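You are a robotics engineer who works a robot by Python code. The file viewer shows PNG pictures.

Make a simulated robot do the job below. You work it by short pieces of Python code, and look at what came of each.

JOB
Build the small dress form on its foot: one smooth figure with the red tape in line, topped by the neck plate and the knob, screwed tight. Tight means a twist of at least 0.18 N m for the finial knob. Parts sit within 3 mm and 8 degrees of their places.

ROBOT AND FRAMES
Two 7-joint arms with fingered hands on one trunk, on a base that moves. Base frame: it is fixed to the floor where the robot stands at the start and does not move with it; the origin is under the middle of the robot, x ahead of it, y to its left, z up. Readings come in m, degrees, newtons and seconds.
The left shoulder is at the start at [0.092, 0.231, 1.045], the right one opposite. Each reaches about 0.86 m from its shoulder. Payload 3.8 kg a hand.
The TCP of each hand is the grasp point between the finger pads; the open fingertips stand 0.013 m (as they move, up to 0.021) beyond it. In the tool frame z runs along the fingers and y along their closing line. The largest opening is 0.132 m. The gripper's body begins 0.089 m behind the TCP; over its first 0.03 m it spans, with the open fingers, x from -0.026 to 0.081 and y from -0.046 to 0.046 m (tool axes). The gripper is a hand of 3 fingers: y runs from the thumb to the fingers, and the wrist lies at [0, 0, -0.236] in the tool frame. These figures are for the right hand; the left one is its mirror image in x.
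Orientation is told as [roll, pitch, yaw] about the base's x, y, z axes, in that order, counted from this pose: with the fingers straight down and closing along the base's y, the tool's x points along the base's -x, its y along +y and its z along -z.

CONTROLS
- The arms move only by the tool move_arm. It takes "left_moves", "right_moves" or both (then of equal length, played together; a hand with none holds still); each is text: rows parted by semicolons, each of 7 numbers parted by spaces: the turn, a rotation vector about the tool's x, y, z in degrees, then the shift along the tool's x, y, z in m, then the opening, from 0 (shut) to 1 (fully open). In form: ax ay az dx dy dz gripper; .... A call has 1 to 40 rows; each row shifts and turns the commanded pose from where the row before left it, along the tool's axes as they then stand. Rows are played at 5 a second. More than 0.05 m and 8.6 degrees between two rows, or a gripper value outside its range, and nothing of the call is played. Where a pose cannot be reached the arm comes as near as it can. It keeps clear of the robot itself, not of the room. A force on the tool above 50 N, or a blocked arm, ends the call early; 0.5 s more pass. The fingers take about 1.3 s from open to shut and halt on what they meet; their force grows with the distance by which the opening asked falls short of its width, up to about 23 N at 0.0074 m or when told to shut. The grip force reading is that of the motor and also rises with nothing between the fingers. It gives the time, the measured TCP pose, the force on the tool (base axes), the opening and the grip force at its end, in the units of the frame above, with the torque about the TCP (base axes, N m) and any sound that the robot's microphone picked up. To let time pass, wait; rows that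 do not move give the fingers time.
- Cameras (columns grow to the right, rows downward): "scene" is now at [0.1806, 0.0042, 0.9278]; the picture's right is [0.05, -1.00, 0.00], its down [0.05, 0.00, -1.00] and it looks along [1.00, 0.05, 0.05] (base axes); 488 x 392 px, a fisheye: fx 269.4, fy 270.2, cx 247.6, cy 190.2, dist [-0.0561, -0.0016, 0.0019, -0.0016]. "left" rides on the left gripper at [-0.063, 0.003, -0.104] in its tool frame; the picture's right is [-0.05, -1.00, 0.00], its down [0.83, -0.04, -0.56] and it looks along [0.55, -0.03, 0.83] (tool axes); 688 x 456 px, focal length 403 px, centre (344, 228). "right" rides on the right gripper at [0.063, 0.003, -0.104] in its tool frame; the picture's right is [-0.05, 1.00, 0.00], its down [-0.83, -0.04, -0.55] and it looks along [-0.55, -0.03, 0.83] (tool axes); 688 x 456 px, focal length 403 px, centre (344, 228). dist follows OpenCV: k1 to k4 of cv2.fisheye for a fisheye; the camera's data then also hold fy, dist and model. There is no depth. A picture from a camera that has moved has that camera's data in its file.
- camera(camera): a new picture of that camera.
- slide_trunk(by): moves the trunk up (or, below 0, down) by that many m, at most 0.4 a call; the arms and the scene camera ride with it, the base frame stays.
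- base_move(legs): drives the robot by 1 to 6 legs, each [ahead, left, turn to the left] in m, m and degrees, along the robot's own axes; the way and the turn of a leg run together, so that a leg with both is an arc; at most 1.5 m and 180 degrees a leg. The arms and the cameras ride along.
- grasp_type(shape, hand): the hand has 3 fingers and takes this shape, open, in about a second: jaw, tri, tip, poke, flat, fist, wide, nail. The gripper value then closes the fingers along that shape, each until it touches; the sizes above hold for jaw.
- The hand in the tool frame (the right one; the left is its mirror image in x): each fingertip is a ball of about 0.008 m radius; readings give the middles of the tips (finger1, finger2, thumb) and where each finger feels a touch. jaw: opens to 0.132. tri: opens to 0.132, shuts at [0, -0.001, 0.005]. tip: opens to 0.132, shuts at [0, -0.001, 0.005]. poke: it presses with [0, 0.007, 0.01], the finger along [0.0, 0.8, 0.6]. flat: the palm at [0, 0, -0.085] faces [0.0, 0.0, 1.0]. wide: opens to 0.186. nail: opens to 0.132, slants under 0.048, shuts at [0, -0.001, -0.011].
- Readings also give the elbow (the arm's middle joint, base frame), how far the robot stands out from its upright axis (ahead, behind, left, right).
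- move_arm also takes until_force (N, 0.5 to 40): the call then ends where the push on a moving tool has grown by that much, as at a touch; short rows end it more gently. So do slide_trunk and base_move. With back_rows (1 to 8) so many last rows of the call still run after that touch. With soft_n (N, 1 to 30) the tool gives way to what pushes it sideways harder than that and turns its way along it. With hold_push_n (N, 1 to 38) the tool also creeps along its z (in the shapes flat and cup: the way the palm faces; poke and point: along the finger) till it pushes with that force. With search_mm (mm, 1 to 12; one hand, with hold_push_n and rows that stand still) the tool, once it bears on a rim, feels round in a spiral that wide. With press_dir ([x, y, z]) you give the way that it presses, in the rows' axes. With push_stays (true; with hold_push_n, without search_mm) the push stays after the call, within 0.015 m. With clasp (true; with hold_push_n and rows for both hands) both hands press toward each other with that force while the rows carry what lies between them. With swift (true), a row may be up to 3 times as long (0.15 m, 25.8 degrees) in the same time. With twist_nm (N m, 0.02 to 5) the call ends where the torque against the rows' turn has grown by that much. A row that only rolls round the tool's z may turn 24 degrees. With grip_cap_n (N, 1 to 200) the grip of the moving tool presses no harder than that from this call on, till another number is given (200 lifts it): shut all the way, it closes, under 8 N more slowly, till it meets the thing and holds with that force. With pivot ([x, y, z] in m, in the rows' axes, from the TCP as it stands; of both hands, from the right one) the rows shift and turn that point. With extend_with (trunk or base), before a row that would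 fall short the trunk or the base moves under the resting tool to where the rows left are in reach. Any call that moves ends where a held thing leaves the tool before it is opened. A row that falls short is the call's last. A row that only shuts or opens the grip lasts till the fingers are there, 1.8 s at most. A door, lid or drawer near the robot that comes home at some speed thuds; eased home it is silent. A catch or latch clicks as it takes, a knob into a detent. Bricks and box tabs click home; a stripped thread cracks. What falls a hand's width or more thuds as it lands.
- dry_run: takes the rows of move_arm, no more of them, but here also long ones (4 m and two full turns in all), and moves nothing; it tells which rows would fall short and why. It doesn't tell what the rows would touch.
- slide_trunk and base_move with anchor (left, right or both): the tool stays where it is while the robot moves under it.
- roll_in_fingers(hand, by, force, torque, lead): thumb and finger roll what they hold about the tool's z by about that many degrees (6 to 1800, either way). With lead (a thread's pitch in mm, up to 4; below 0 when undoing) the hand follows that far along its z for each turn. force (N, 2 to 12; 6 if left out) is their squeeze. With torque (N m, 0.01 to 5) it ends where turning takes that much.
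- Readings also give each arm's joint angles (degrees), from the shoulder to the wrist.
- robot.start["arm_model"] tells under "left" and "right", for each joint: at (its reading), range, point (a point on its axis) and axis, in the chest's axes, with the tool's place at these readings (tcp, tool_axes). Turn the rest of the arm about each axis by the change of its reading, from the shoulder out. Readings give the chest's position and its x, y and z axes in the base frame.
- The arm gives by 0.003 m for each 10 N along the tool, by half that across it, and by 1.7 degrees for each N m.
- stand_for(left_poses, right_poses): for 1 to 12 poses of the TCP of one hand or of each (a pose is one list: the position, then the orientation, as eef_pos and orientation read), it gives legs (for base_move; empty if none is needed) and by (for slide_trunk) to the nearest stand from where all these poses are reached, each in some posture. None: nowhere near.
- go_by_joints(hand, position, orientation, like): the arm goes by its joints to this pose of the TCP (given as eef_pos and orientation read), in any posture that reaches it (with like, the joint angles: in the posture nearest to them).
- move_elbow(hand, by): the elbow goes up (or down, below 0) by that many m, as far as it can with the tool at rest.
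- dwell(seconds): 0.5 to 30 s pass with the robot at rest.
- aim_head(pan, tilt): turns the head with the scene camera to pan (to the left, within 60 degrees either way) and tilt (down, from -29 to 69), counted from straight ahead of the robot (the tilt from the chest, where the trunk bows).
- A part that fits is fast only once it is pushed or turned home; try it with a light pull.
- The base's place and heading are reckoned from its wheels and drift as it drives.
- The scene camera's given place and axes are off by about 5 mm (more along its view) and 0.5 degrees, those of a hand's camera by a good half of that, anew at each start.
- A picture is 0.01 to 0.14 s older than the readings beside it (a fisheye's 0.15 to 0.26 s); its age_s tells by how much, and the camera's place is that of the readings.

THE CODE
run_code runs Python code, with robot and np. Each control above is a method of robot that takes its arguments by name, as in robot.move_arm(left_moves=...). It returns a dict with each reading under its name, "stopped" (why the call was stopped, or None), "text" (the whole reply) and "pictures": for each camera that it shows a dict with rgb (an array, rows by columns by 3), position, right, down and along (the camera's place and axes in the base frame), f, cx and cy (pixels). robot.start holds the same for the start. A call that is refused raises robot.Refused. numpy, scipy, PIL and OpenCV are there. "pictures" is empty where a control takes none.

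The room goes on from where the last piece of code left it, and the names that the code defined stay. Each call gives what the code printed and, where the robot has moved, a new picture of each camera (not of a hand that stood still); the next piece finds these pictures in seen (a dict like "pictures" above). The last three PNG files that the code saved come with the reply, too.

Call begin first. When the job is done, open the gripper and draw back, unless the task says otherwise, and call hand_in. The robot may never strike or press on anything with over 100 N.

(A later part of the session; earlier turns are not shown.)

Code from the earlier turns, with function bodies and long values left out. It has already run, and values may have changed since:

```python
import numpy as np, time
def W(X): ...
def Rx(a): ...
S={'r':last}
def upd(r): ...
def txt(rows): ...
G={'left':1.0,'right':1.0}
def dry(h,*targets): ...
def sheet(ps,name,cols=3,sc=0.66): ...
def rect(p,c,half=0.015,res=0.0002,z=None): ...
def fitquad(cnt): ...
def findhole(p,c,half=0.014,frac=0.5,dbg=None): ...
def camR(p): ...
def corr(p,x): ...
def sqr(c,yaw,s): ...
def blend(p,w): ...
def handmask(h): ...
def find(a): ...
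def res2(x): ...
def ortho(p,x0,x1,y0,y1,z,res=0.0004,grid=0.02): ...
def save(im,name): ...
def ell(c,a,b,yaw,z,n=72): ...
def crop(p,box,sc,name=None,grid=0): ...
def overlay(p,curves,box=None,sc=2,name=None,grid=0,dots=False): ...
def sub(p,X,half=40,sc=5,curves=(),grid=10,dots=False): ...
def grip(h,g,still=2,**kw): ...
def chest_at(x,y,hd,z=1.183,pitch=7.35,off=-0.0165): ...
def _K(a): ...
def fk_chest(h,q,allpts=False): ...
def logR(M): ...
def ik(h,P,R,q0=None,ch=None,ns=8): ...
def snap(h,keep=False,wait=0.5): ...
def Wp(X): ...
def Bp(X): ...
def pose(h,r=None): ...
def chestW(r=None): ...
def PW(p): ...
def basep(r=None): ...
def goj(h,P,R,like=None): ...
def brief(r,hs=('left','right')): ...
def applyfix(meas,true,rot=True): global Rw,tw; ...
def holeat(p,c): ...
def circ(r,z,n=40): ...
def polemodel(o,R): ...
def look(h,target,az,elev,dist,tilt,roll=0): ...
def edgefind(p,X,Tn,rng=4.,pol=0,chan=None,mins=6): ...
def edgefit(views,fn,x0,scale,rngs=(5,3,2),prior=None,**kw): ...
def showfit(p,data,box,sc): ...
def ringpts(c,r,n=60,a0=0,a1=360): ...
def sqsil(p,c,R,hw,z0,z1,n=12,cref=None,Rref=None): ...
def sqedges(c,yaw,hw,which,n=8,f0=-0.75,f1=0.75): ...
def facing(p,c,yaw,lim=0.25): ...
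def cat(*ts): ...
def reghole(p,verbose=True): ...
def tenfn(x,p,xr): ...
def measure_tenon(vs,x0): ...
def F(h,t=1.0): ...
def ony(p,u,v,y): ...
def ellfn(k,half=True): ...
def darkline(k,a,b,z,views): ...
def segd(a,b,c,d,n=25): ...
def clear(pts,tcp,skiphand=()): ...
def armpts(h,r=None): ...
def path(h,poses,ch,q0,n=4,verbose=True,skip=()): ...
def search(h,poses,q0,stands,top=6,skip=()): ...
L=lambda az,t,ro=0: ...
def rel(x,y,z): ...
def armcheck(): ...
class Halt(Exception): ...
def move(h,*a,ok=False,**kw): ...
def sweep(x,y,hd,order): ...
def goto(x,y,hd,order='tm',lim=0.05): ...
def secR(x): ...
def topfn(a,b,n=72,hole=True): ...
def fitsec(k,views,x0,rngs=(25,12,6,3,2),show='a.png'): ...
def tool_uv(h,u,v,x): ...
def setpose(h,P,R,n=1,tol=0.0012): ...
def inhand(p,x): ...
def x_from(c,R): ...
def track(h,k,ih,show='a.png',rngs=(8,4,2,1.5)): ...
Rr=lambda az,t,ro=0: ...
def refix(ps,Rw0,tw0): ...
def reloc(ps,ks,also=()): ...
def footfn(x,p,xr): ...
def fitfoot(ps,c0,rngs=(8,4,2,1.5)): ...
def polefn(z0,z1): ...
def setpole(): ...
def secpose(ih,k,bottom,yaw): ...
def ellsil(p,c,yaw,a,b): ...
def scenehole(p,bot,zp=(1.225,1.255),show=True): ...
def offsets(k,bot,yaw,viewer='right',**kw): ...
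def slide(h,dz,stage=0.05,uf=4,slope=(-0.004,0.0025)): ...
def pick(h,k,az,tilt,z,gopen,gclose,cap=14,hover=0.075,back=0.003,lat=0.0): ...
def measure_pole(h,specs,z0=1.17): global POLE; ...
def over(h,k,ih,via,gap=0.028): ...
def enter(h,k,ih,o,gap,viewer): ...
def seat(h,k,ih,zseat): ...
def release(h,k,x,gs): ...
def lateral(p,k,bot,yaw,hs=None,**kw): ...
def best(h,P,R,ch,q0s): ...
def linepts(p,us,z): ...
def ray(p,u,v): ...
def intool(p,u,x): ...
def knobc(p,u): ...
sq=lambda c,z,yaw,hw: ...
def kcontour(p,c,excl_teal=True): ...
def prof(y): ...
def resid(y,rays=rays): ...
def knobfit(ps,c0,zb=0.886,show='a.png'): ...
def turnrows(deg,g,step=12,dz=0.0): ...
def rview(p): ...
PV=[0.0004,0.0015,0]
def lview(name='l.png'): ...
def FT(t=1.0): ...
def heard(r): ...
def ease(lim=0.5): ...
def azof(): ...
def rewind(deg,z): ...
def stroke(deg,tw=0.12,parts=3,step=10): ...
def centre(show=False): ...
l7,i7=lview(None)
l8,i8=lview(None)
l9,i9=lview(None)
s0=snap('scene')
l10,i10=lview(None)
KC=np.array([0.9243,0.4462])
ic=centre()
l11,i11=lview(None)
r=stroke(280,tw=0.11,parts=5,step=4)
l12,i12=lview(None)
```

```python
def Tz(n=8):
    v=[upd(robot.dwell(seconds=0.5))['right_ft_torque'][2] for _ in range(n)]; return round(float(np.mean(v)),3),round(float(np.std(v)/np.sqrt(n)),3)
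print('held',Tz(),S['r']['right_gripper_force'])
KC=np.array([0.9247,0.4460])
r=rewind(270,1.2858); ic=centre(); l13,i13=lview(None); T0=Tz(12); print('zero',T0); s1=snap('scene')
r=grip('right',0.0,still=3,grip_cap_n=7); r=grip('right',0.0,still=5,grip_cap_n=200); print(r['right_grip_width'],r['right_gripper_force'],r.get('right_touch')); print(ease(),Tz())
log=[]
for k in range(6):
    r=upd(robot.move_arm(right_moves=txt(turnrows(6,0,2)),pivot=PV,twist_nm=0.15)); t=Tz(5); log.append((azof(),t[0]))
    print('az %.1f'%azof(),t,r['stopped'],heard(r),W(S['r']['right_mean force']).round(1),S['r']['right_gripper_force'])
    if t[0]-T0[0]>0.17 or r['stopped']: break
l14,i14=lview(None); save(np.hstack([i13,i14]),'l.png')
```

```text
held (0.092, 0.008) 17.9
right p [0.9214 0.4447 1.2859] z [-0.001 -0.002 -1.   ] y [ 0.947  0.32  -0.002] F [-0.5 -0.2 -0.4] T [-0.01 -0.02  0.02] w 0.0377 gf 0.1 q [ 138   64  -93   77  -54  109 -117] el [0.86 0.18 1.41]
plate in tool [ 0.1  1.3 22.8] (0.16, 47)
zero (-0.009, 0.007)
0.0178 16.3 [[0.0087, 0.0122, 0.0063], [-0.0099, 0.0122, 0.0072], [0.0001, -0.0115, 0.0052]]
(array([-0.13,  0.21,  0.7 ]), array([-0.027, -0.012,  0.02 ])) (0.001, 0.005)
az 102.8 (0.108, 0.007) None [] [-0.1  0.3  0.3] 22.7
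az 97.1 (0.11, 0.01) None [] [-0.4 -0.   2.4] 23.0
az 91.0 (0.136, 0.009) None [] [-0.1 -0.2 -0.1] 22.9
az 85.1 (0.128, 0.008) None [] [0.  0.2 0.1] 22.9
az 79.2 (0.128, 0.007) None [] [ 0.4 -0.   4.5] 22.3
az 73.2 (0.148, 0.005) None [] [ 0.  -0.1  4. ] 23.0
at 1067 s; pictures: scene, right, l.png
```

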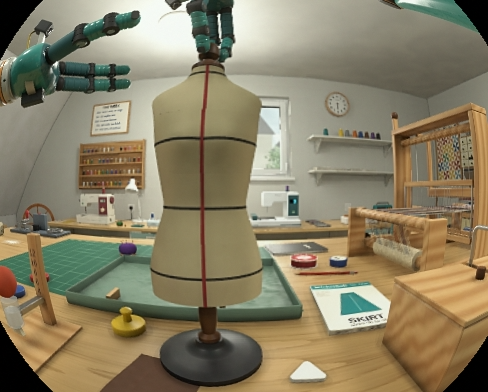

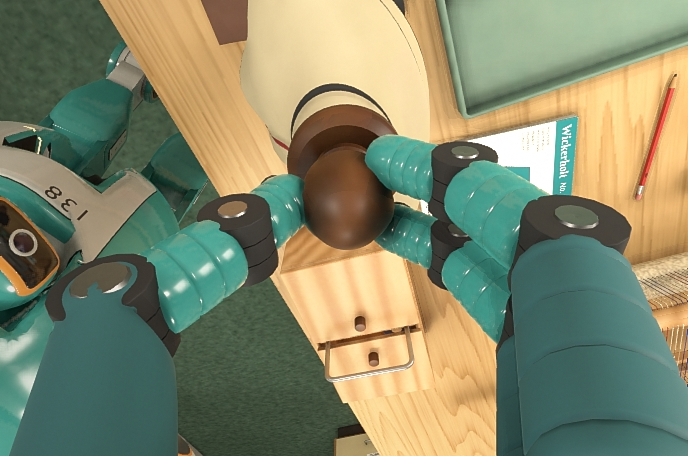

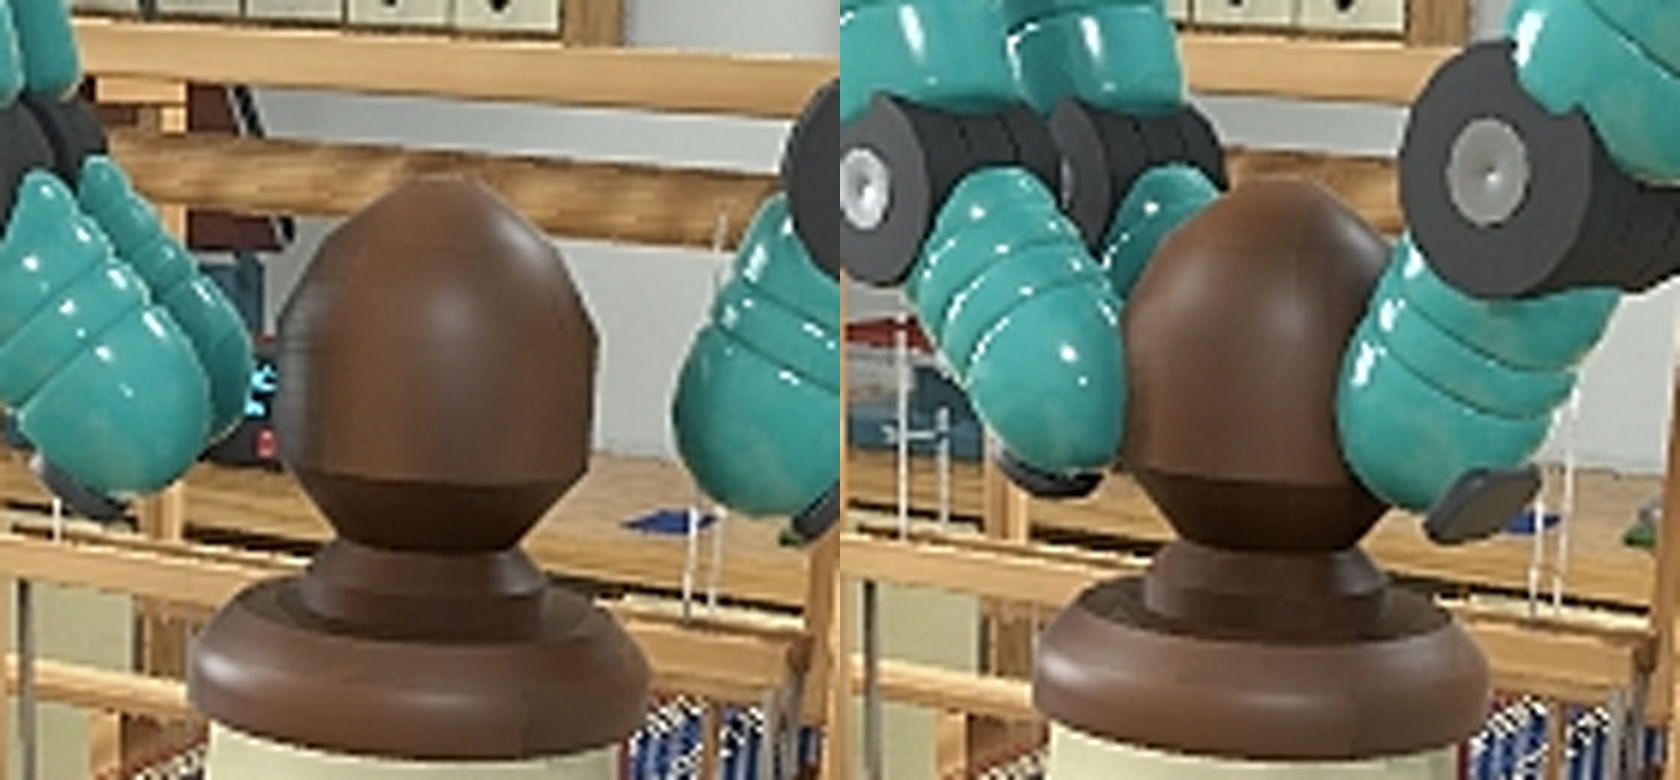

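```python
def tape(p,rows):
    im=p['rgb'].astype(float); out=[]
    for v in rows:
        a=im[v-1:v+2].mean(0); w=np.clip(a[:,0]-1.9*a[:,1],0,None); lo,hi=(360,425) if p['h']=='left' else (190,225)
        w=w[lo:hi]; out.append(round(float((w*np.arange(lo,hi)).sum()/(w.sum()+1e-9)),1))
    return out
RS=(100,130,165,195,235,260,290)
s2=snap('scene'); print('scene',tape(s0,RS),tape(s1,RS),tape(s2,RS))
RL=(215,250,290,420,440); print('left',tape(l9,RL),tape(l13,RL),tape(l14,RL))
for k in range(8):
    r=upd(robot.move_arm(right_moves=txt(turnrows(6,0,2)),pivot=PV,twist_nm=0.15)); t=Tz(5); log.append((azof(),t[0]))
    print('az %.1f'%azof(),t,r['stopped'],heard(r),W(S['r']['right_mean force']).round(1),S['r']['right_gripper_force'],tape(snap('scene',wait=0),RS))
    if t[0]>0.215 or r['stopped']: break
l15,i15=lview(None); save(np.hstack([i14,i15]),'l.png')
```

```text
scene [206.9, 205.3, 204.3, 204.5, 204.9, 205.6, 207.0] [206.4, 204.3, 203.5, 203.5, 203.7, 204.5, 205.9] [204.5, 201.6, 201.2, 201.7, 202.2, 203.1, 204.2]
left [0.0, 0.0, 0.0, 379.0, 0.0] [378.0, 391.0, 402.0, 379.0, 382.0] [376.5, 389.0, 401.0, 378.0, 381.0]
az 66.9 (0.15, 0.007) None [] [ 0.4 -0.1  3.5] 23.1 [204.4, 201.5, 201.1, 201.7, 202.2, 203.1, 203.9]
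az 60.8 (0.152, 0.004) None [] [ 1.  -0.4  3.1] 23.5 [204.4, 201.5, 201.1, 201.7, 202.2, 203.0, 203.9]
az 55.2 (0.152, 0.008) None [] [-0.3  0.1  4.5] 22.6 [204.9, 201.6, 201.1, 201.8, 202.4, 203.3, 204.1]
az 49.2 (0.176, 0.005) None [] [ 0.4 -0.3  3.6] 23.5 [205.1, 201.6, 201.1, 201.9, 202.5, 203.3, 204.1]
az 43.2 (0.17, 0.006) None [] [ 0.2 -0.   3.6] 23.3 [205.3, 201.9, 201.3, 202.1, 202.5, 203.3, 204.2]
az 36.9 (0.168, 0.01) None [] [ 0.8 -0.4  4. ] 22.9 [205.3, 201.8, 201.3, 202.0, 202.5, 203.3, 204.2]
az 31.2 (0.17, 0.009) None [] [ 0.1 -0.5  4.3] 23.1 [204.2, 201.5, 200.6, 201.5, 201.8, 202.8, 203.9]
az 25.1 (0.192, 0.009) None [] [ 1.5 -0.7  0. ] 22.6 [204.5, 201.5, 200.7, 201.6, 202.2, 203.0, 203.9]
at 1096 s; pictures: scene, right, l.png
```

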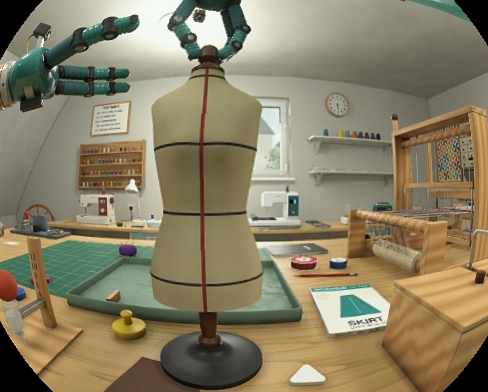

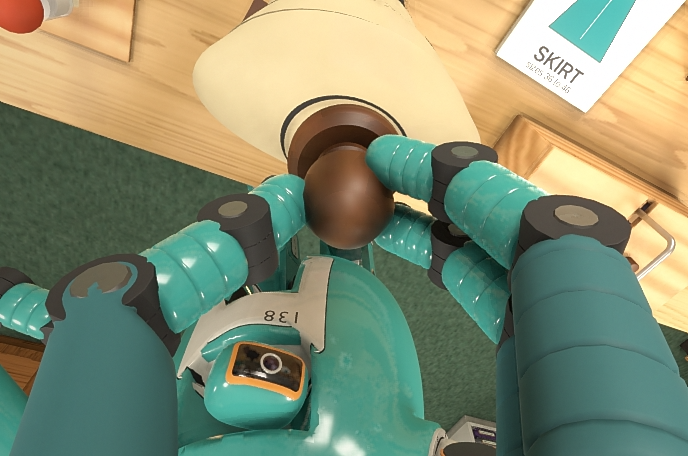

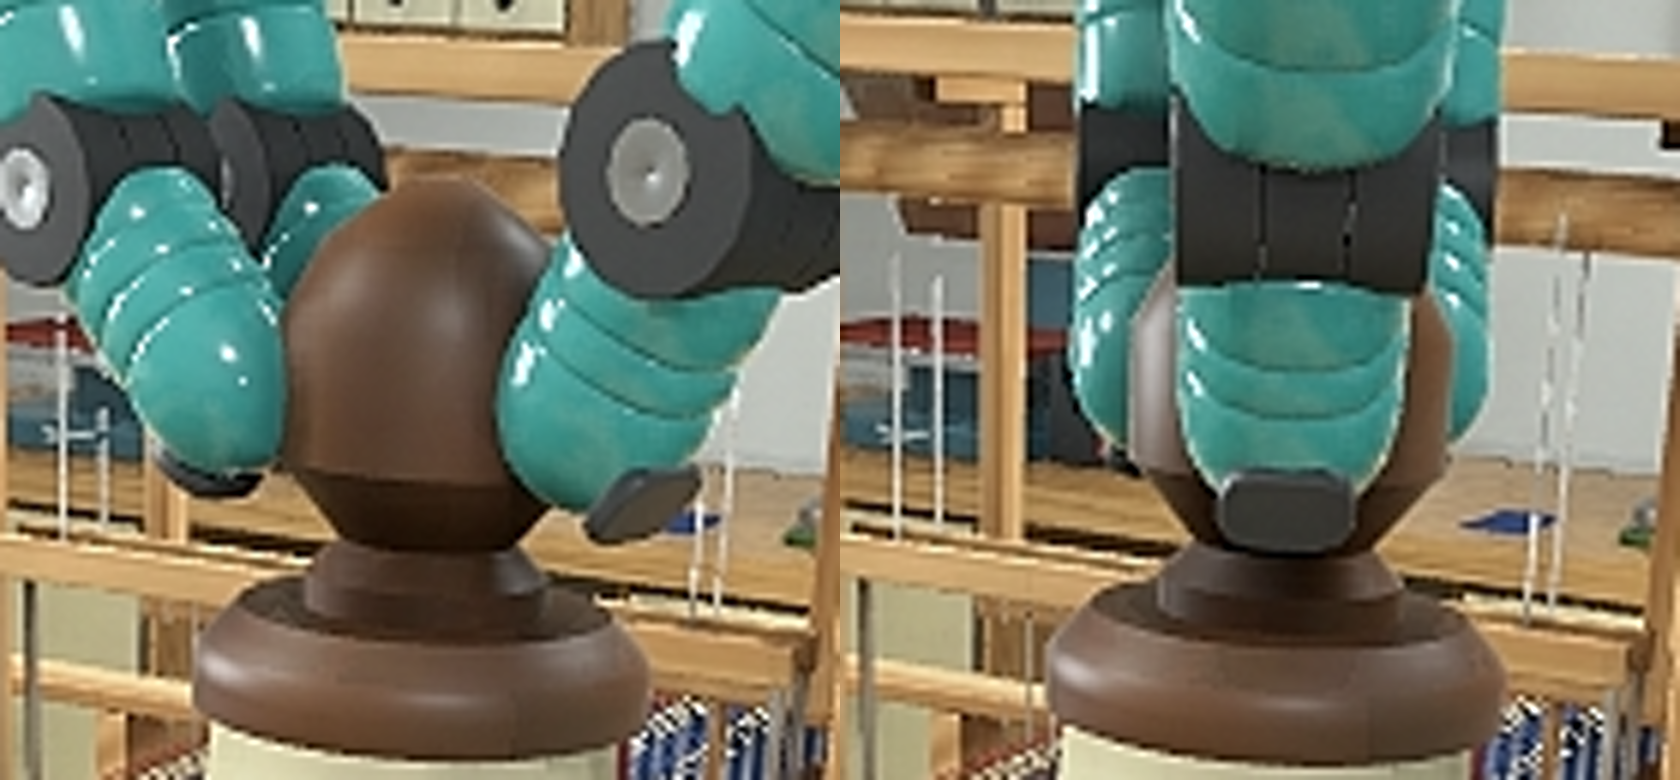

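```python
print(ease())
for k in range(10):
    r=upd(robot.move_arm(right_moves=txt(turnrows(8,0,2)),pivot=PV,twist_nm=0.15)); t=Tz(6); log.append((azof(),t[0])); f=W(S['r']['right_mean force'])
    tp=tape(snap('scene',wait=0),RS)
    print('az %.1f'%azof(),t,r['stopped'],heard(r),f.round(1),S['r']['right_gripper_force'],tp)
    if t[0]>0.245 or r['stopped'] or heard(r) or tp[3]<199.5: break
    if np.linalg.norm(f[:2])>0.9: ease()
print('final',Tz(12))
l16,i16=lview(None); save(np.hstack([i15,i16]),'l.png')
```

```text
(array([ 1.27, -0.86,  0.37]), array([-0.092, -0.064,  0.21 ]))
az 17.5 (0.223, 0.006) None [] [0.4 0.  3.8] 23.2 [205.2, 201.8, 201.3, 202.0, 202.5, 203.3, 204.1]
az 9.2 (0.208, 0.005) None [] [ 0.9 -0.5 -0.1] 23.4 [204.7, 201.6, 200.9, 201.6, 202.2, 203.1, 203.9]
az 1.1 (0.215, 0.005) None [] [ 0.2 -0.6  2.9] 23.2 [204.3, 201.5, 200.7, 201.6, 202.0, 202.8, 203.9]
az -6.8 (0.243, 0.012) None [] [ 0.  -0.6  3.1] 23.3 [204.2, 201.5, 200.8, 201.6, 201.5, 202.7, 203.6]
az -14.8 (0.25, 0.014) None [] [ 0.9 -0.1  2.8] 22.8 [204.1, 201.3, 200.7, 201.6, 201.5, 202.7, 203.6]
final (0.219, 0.009)
at 1126 s; pictures: scene, right, l.png
```

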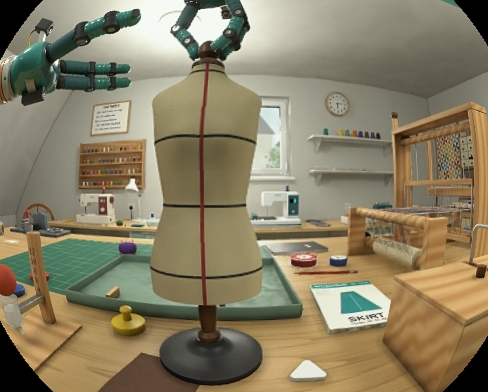

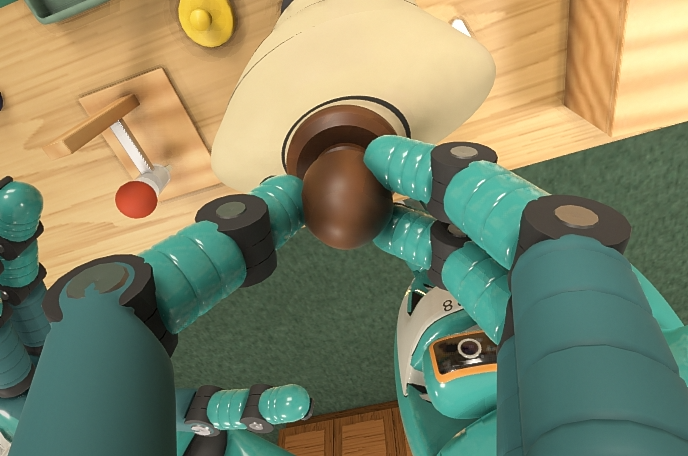

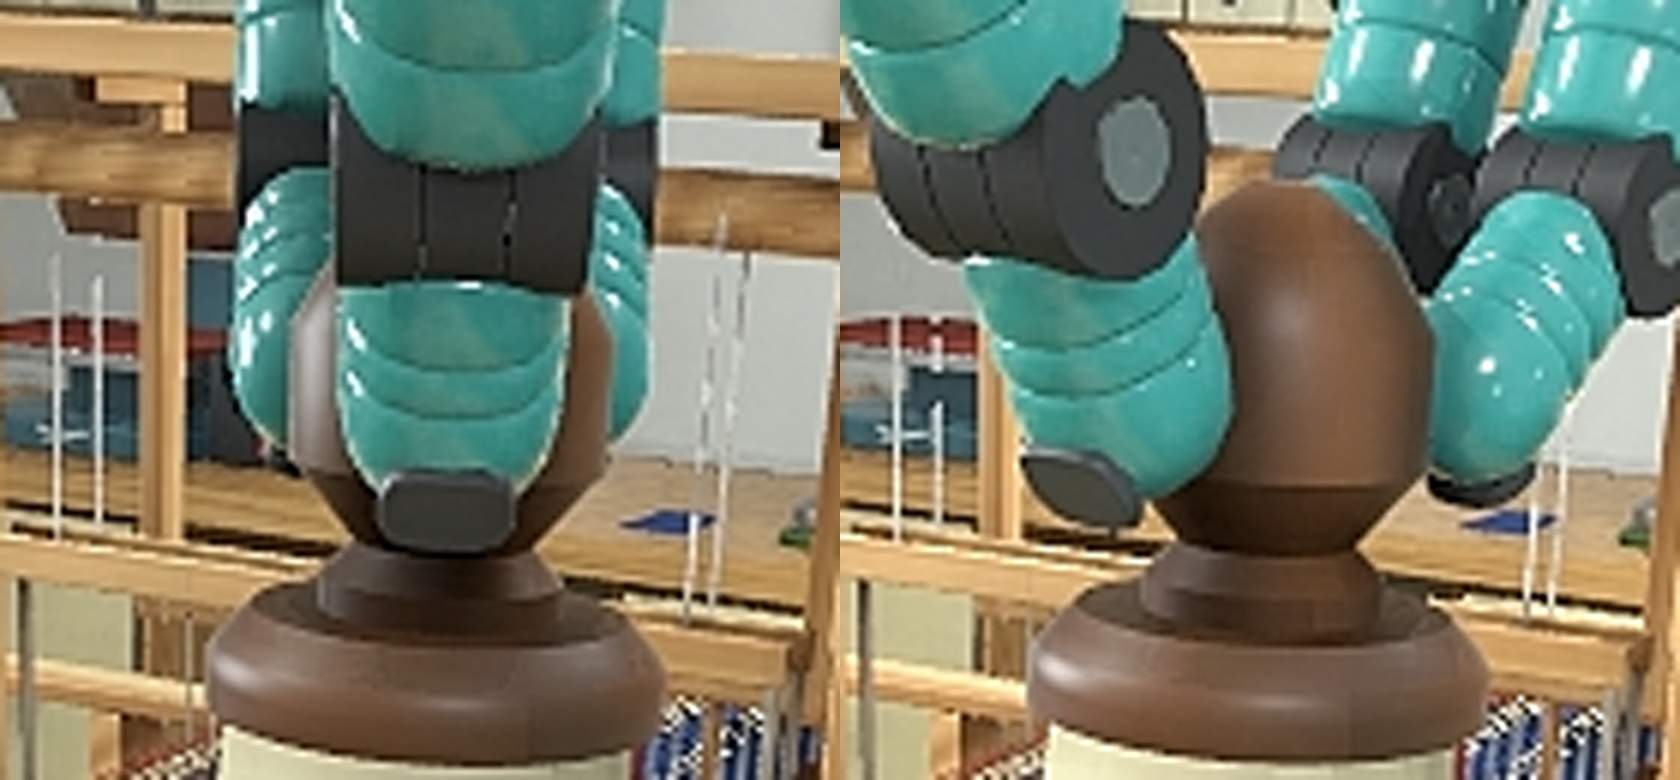

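```python
for k in range(4):
    r=upd(robot.move_arm(right_moves=txt(turnrows(8,0,2)),pivot=PV,twist_nm=0.15)); t=Tz(8); log.append((azof(),t[0])); f=W(S['r']['right_mean force'])
    tp=tape(snap('scene',wait=0),RS)
    print('az %.1f'%azof(),t,r['stopped'],heard(r),f.round(1),S['r']['right_gripper_force'],tp)
    if t[0]>0.28 or r['stopped'] or heard(r) or tp[3]<199.5: break
    if np.linalg.norm(f[:2])>0.9: ease()
print('final',Tz(14)); a=np.array(log); print('trend',np.polyfit(a[:,0],a[:,1],1),np.polyval(np.polyfit(a[:,0],a[:,1],1),a[-1,0]))
l17,i17=lview('l.png')
```

```text
az -22.8 (0.234, 0.009) None [] [-0.1  0.1  2.7] 23.1 [204.9, 201.6, 201.3, 202.0, 202.2, 203.0, 204.0]
az -30.8 (0.195, 0.004) None [] [-0.   1.8  2.7] 22.5 [202.7, 199.1, 198.9, 199.5, 199.6, 200.4, 201.0]
az -38.5 (0.307, 0.006) None [] [0.6 0.6 0.1] 23.6 [201.8, 198.3, 198.4, 199.4, 198.8, 199.7, 200.6]
final (0.256, 0.005)
trend [-0.0011  0.22  ] 0.2616351901931797
at 1151 s; pictures: scene, right, l.png
```

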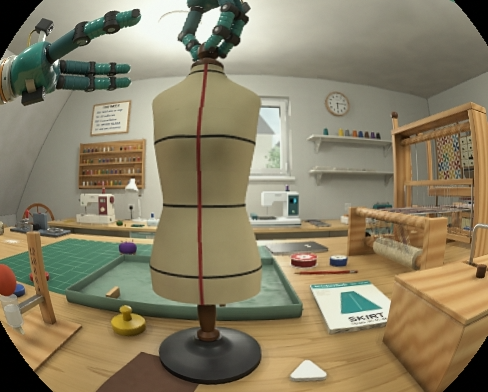

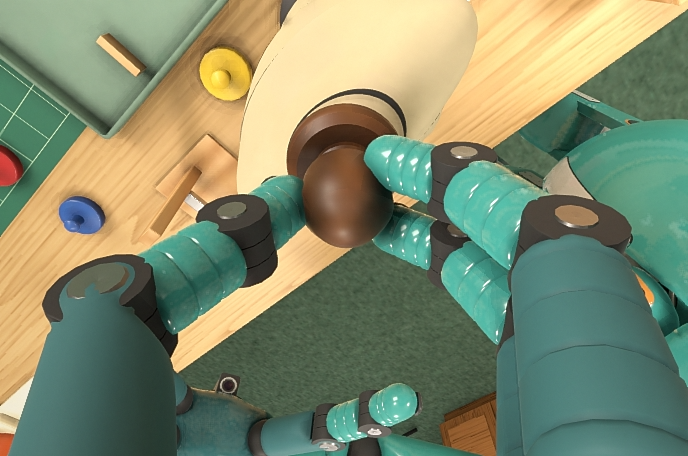

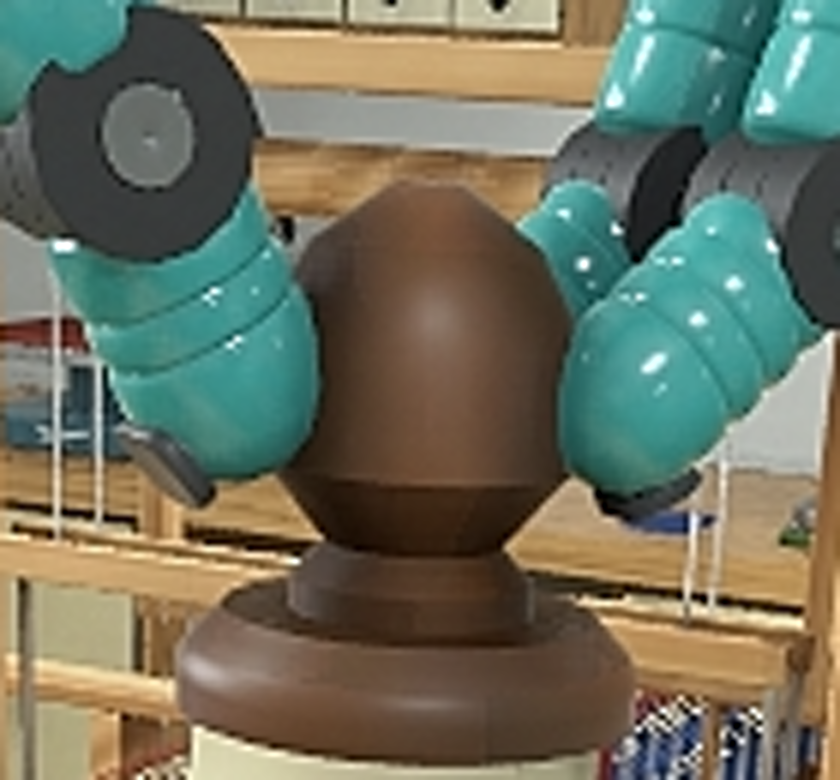

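```python
r=upd(robot.move_arm(right_moves=txt([[0]*6+[0.2],[0]*6+[0.3],[0]*6+[0.45],[0]*6+[0.45]]))); G['right']=0.45; brief(r,['right']); print(heard(r)); print('zero',Tz(8))
R=pose('right')[1]
r=move('right',d=R[:,0]*0.02+[0,0,0.015],step=0.005,until_force=2); print(r['stopped'])
l18,i18=lview(None); pa=snap('right')
r=move('right',d=R[:,0]*0.08,step=0.012,until_force=2.5); print(r['stopped'])
pb=snap('right'); l19,i19=lview(None); s3=snap('scene')
save(crop(s3,(120,30,300,392),4),'s.png'); save(crop(l19,(220,40,450,456),3),'l.png')
```

```text
right p [0.9265 0.4475 1.2875] z [-0.004 -0.002 -1.   ] y [-0.631 -0.776  0.003] F [ 0.5  0.4 -0.5] T [-0.01  0.02 -0.03] w 0.0591 gf 0.1 q [ 152   60 -119   75  -42  100   21] el [0.82 0.18 1.45]
  stopped: None ['left_mean force: [0.15, -0.2, 0.27]', 'right_mean force: [0.1, 0.12, 0.31]']
[]
zero (0.01, 0.005)
right p [0.9426 0.4347 1.3009] z [-0.004 -0.002 -1.   ] y [-0.631 -0.776  0.003] F [ 0.3 -0.1  0.3] T [0.03 0.01 0.01] w 0.0592 gf 0.1 q [ 150   60 -119   70  -42  102   17] el [0.82 0.18 1.45]
None
right p [1.005  0.3849 1.3003] z [-0.004 -0.002 -1.   ] y [-0.631 -0.776  0.003] F [-0.9 -0.2  0.9] T [-0.01 -0.02 -0.04] w 0.0592 gf 0.1 q [ 146   64 -120   62  -48  106    6] el [0.83 0.16 1.44]
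None
at 1165 s; pictures: scene, right, s.png, l.png
```

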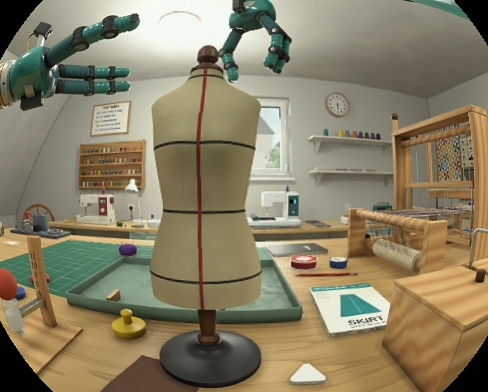

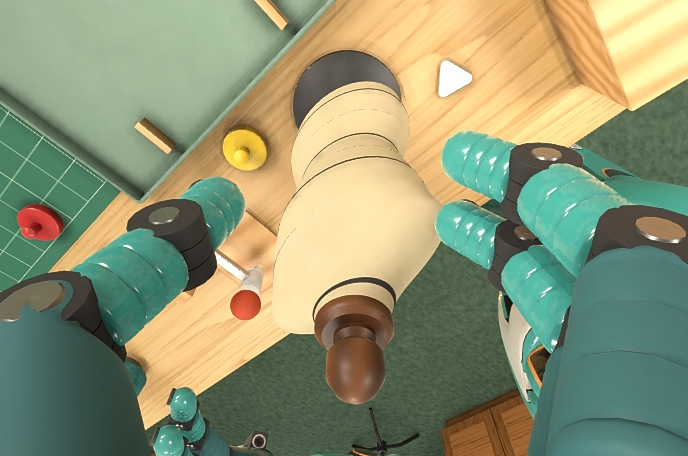

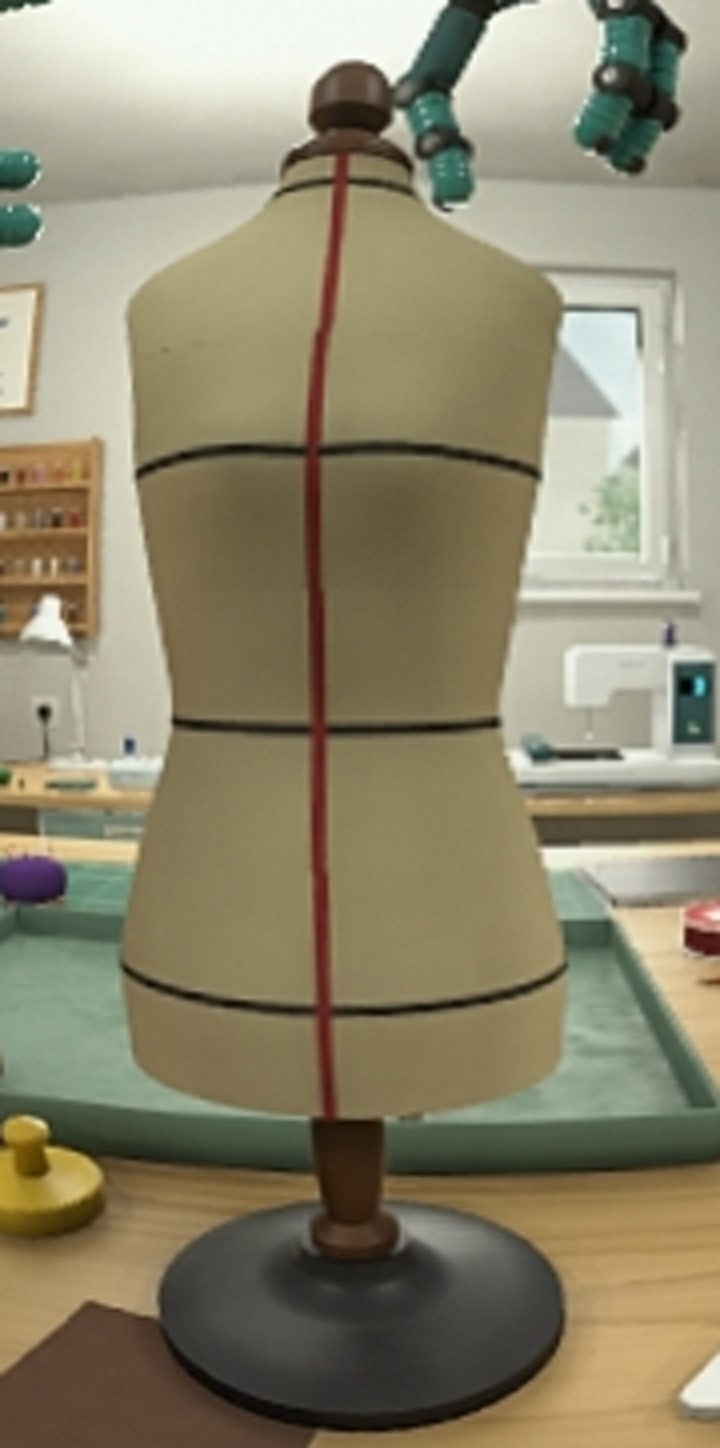

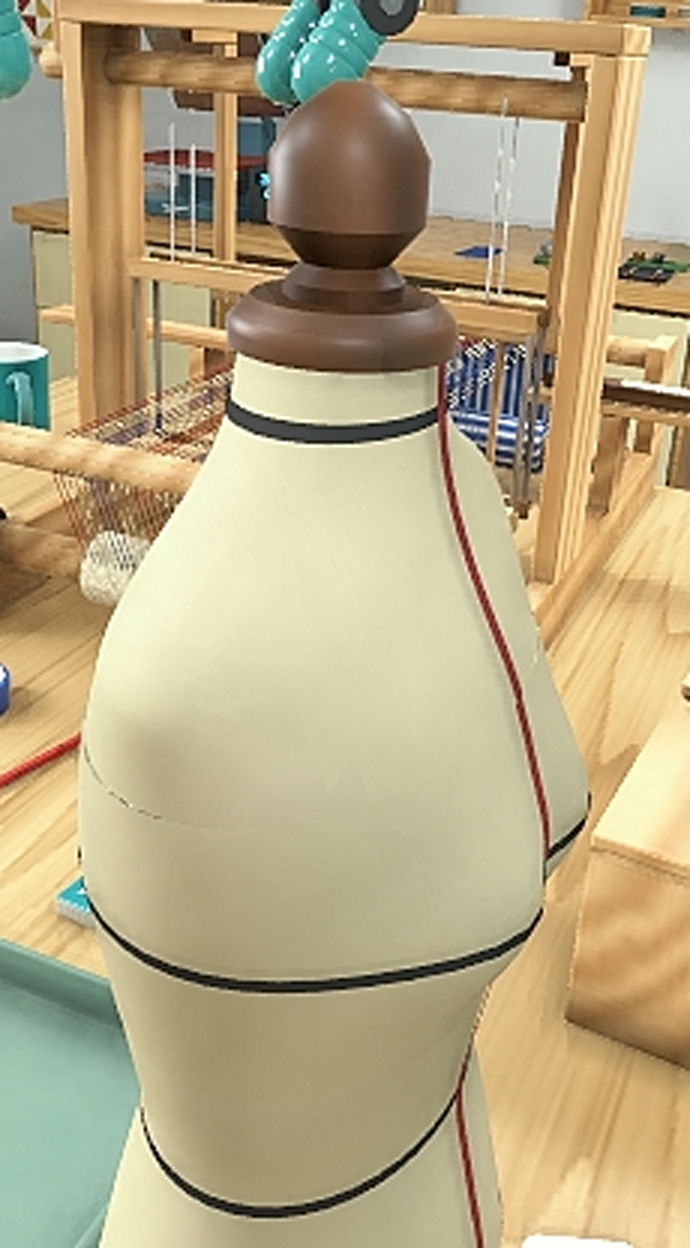

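```python
save(np.hstack([crop(s_,(140,280,280,392),5) for s_ in (s0,s3)]),'s.png')
Pl,Rl=pose('left'); Pr,Rr_=pose('right')
lp=[(Pl,Rl),(Pl-Rl[:,2]*0.06+[0,0,0.02],Rl),(np.array([0.80,0.66,1.32]),L(-58,80)),(np.array([0.74,0.72,1.36]),L(-45,55))]
rp=[(Pr,Rr_),(np.array([1.02,0.28,1.29]),Rr(-20,10)),(np.array([0.96,0.18,1.28]),Rr(10,35))]
path('left',lp,chestW(),S['r']['left_joint angles']); dry('left',*lp[1:])
path('right',rp,chestW(),S['r']['right_joint angles']); _=dry('right',*rp[1:])
```

```text
[  71.   27.  -29.   81.  -42.   55. -150.] err 0.0000 marg 22 [0.52 0.78 1.09] ('form', np.float64(0.005))
    [  68.   27.  -17.   79.  -48.   66. -144.] err 0.0000 marg 24 [0.51 0.78 1.07] ('form', np.float64(0.018))
    [  77.   46.  -19.   84.  -52.   73. -128.] err 0.0000 marg 33 [0.45 0.84 1.16] ('form', np.float64(0.083))
    [  97.   64.  -34.   80.  -53.   87. -116.] err 0.0000 marg 28 [0.39 0.85 1.28] ('form', np.float64(0.173))
every row is in reach
left fingertips at the last pose, as now bent (base frame): [[1.033, 0.396, 1.367], [1.028, 0.41, 1.348], [0.891, 0.352, 1.358]]
    [ 144.   65. -117.   63.  -50.  107.    7.] err 0.0000 marg 8 [0.84 0.16 1.43] ('form', np.float64(0.019))
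    [ 148.   83. -111.   82.  -67.  109.  -10.] err 0.0000 marg 6 [0.84 0.06 1.4 ] ('form', np.float64(0.032))
    [134. 117. -75. 124. -81. 108. -31.] err 0.0000 marg 4 [ 0.78 -0.08  1.3 ] ('form', np.float64(0.099))
every row is in reach
right fingertips at the last pose, as now bent (base frame): [[0.937, -0.24, 1.283], [0.919, -0.234, 1.269], [0.947, -0.163, 1.277]]
at 1165 s; pictures: scene, s.png
```

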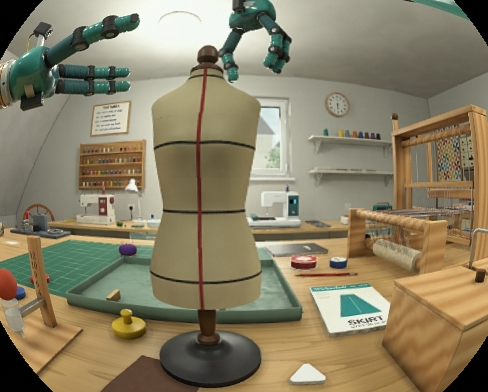

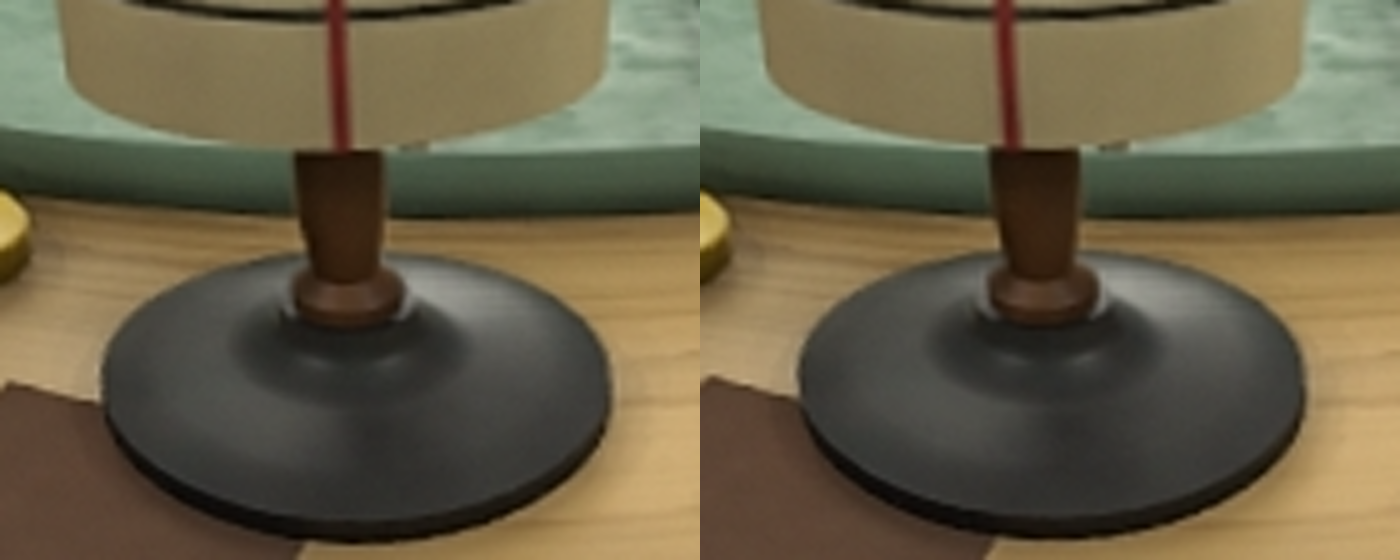

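```python
for P,R in lp[1:]:
    r=move('left',P,R,step=0.012,astep=4,until_force=4,quiet=True)
    if r['stopped']: raise Halt(r['stopped'])
rp=[pose('right'),(np.array([1.04,0.29,1.29]),Rr(-25,10)),(np.array([1.05,0.19,1.27]),Rr(0,35))]
o_=path('right',rp,chestW(),S['r']['right_joint angles'])
for P,R in rp[1:]:
    r=move('right',P,R,step=0.012,astep=4,until_force=4,quiet=True)
    if r['stopped']: raise Halt(r['stopped'])
r=grip('right',1.0,still=2); upd(robot.dwell(seconds=3)); brief(S['r'],['left','right']); print(heard(r))
s4=snap('scene'); print(tape(s3,RS),tape(s4,RS)); save(crop(s4,(0,0,488,392),3),'s.png')
```

```text
[ 145.   65. -117.   63.  -50.  107.    8.] err 0.0000 marg 8 [0.84 0.16 1.43] ('form', np.float64(0.019))
    [ 147.   79. -114.   76.  -66.  108.   -9.] err 0.0000 marg 7 [0.84 0.08 1.41] ('form', np.float64(0.033))
    [136. 109. -90. 111. -93. 103. -29.] err 0.0000 marg 8 [ 0.81 -0.05  1.31] ('form', np.float64(0.106))
left p [0.7401 0.7207 1.3598] z [ 0.576 -0.581 -0.575] y [ 0.708  0.706 -0.003] F [-0.5  0.2  1.3] T [ 0.03  0.01 -0.02] w 0.1314 gf 0.0 q [ 101   67  -40   80  -48   85 -118] el [0.39 0.85 1.29]
right p [1.0494 0.1895 1.273 ] z [ 0.575  0.    -0.818] y [-0.001 -1.    -0.001] F [ 0.9 -0.   0.5] T [ 0.03 -0.01  0.02] w 0.1322 gf 0.1 q [ 161  109 -115  110  -94  103  -30] el [ 0.81 -0.05  1.32]
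  stopped: None ['left_mean force: [0.07, 0.01, -0.08]', 'right_mean force: [-0.01, 0.08, 0.08]']
[]
[202.4, 198.5, 198.1, 199.3, 198.9, 199.7, 200.5] [201.6, 198.1, 198.2, 199.3, 198.6, 199.5, 200.6]
at 1190 s; pictures: scene, right, left, s.png
```

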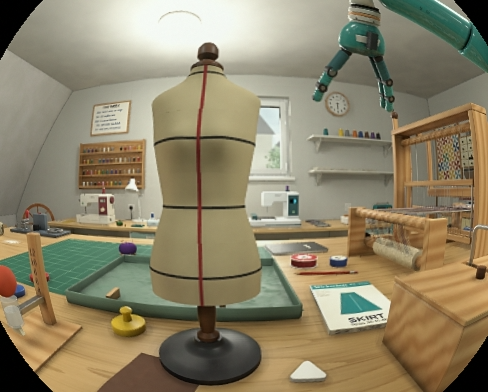

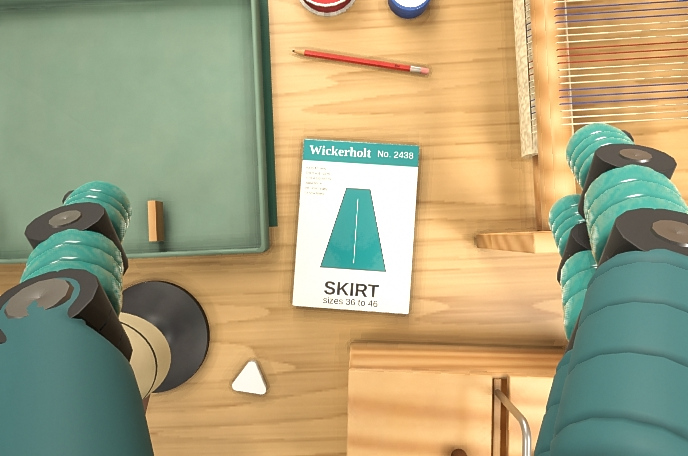

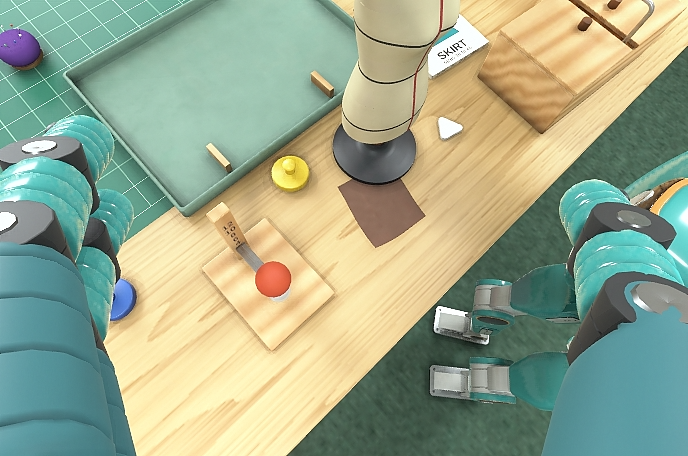

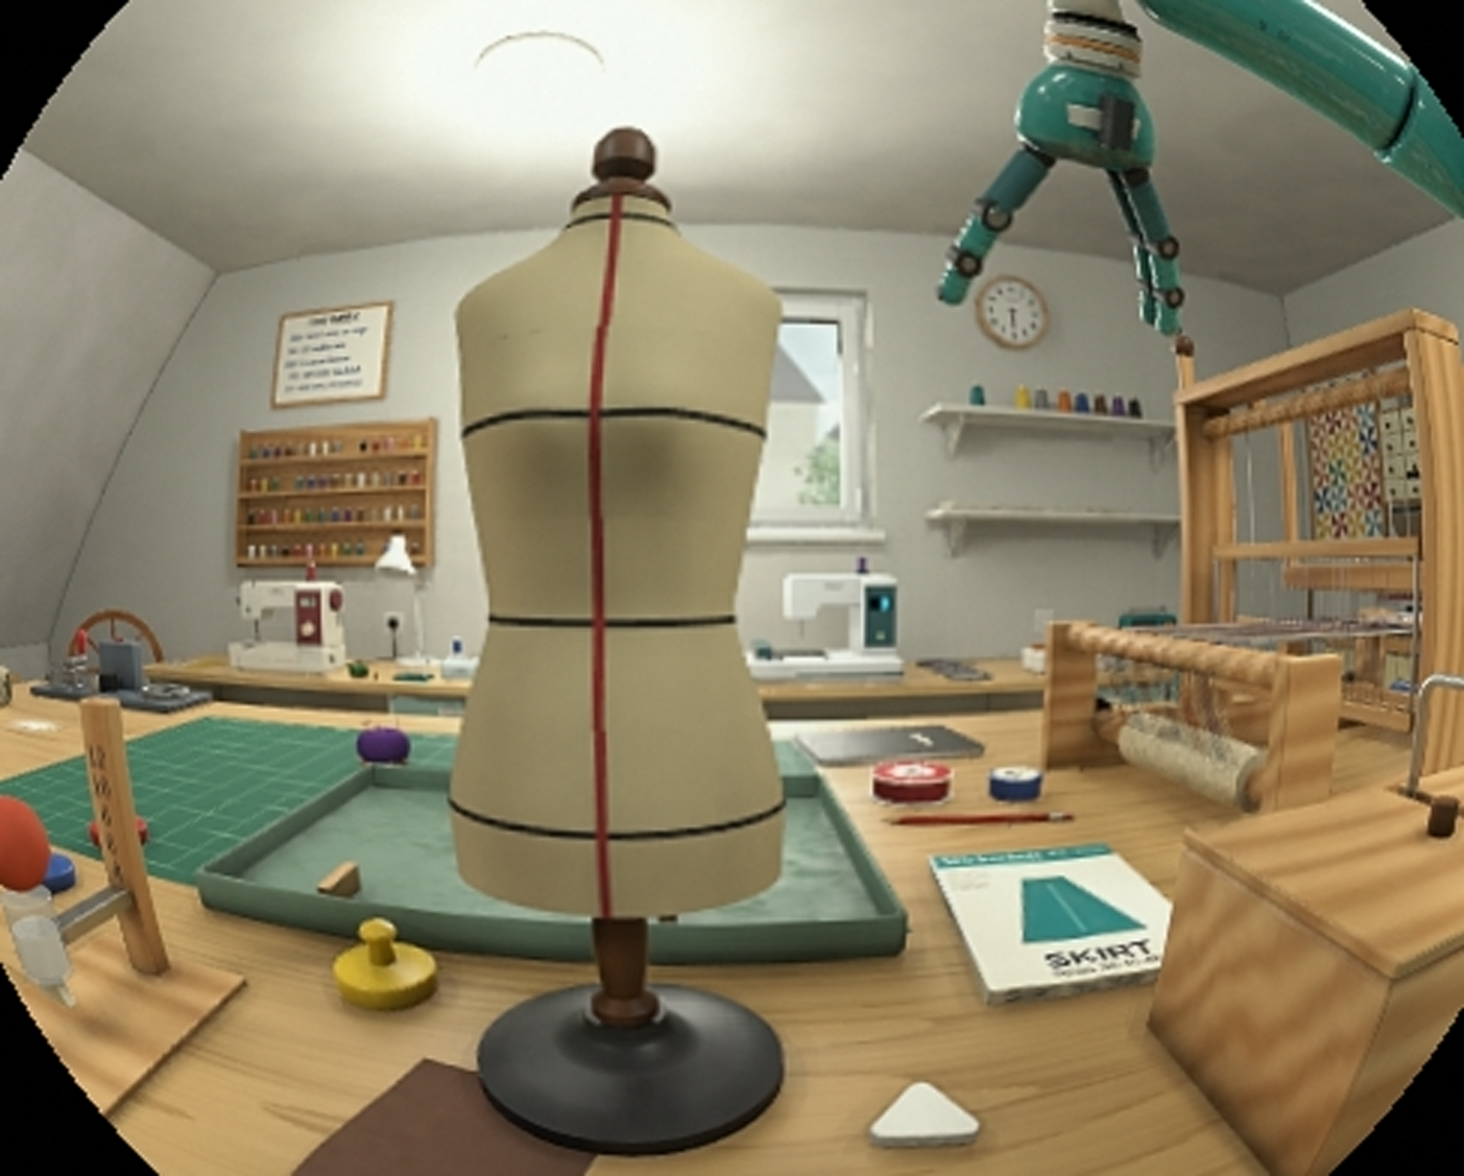

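Request:
hand_in()

```text
Handed in.
```

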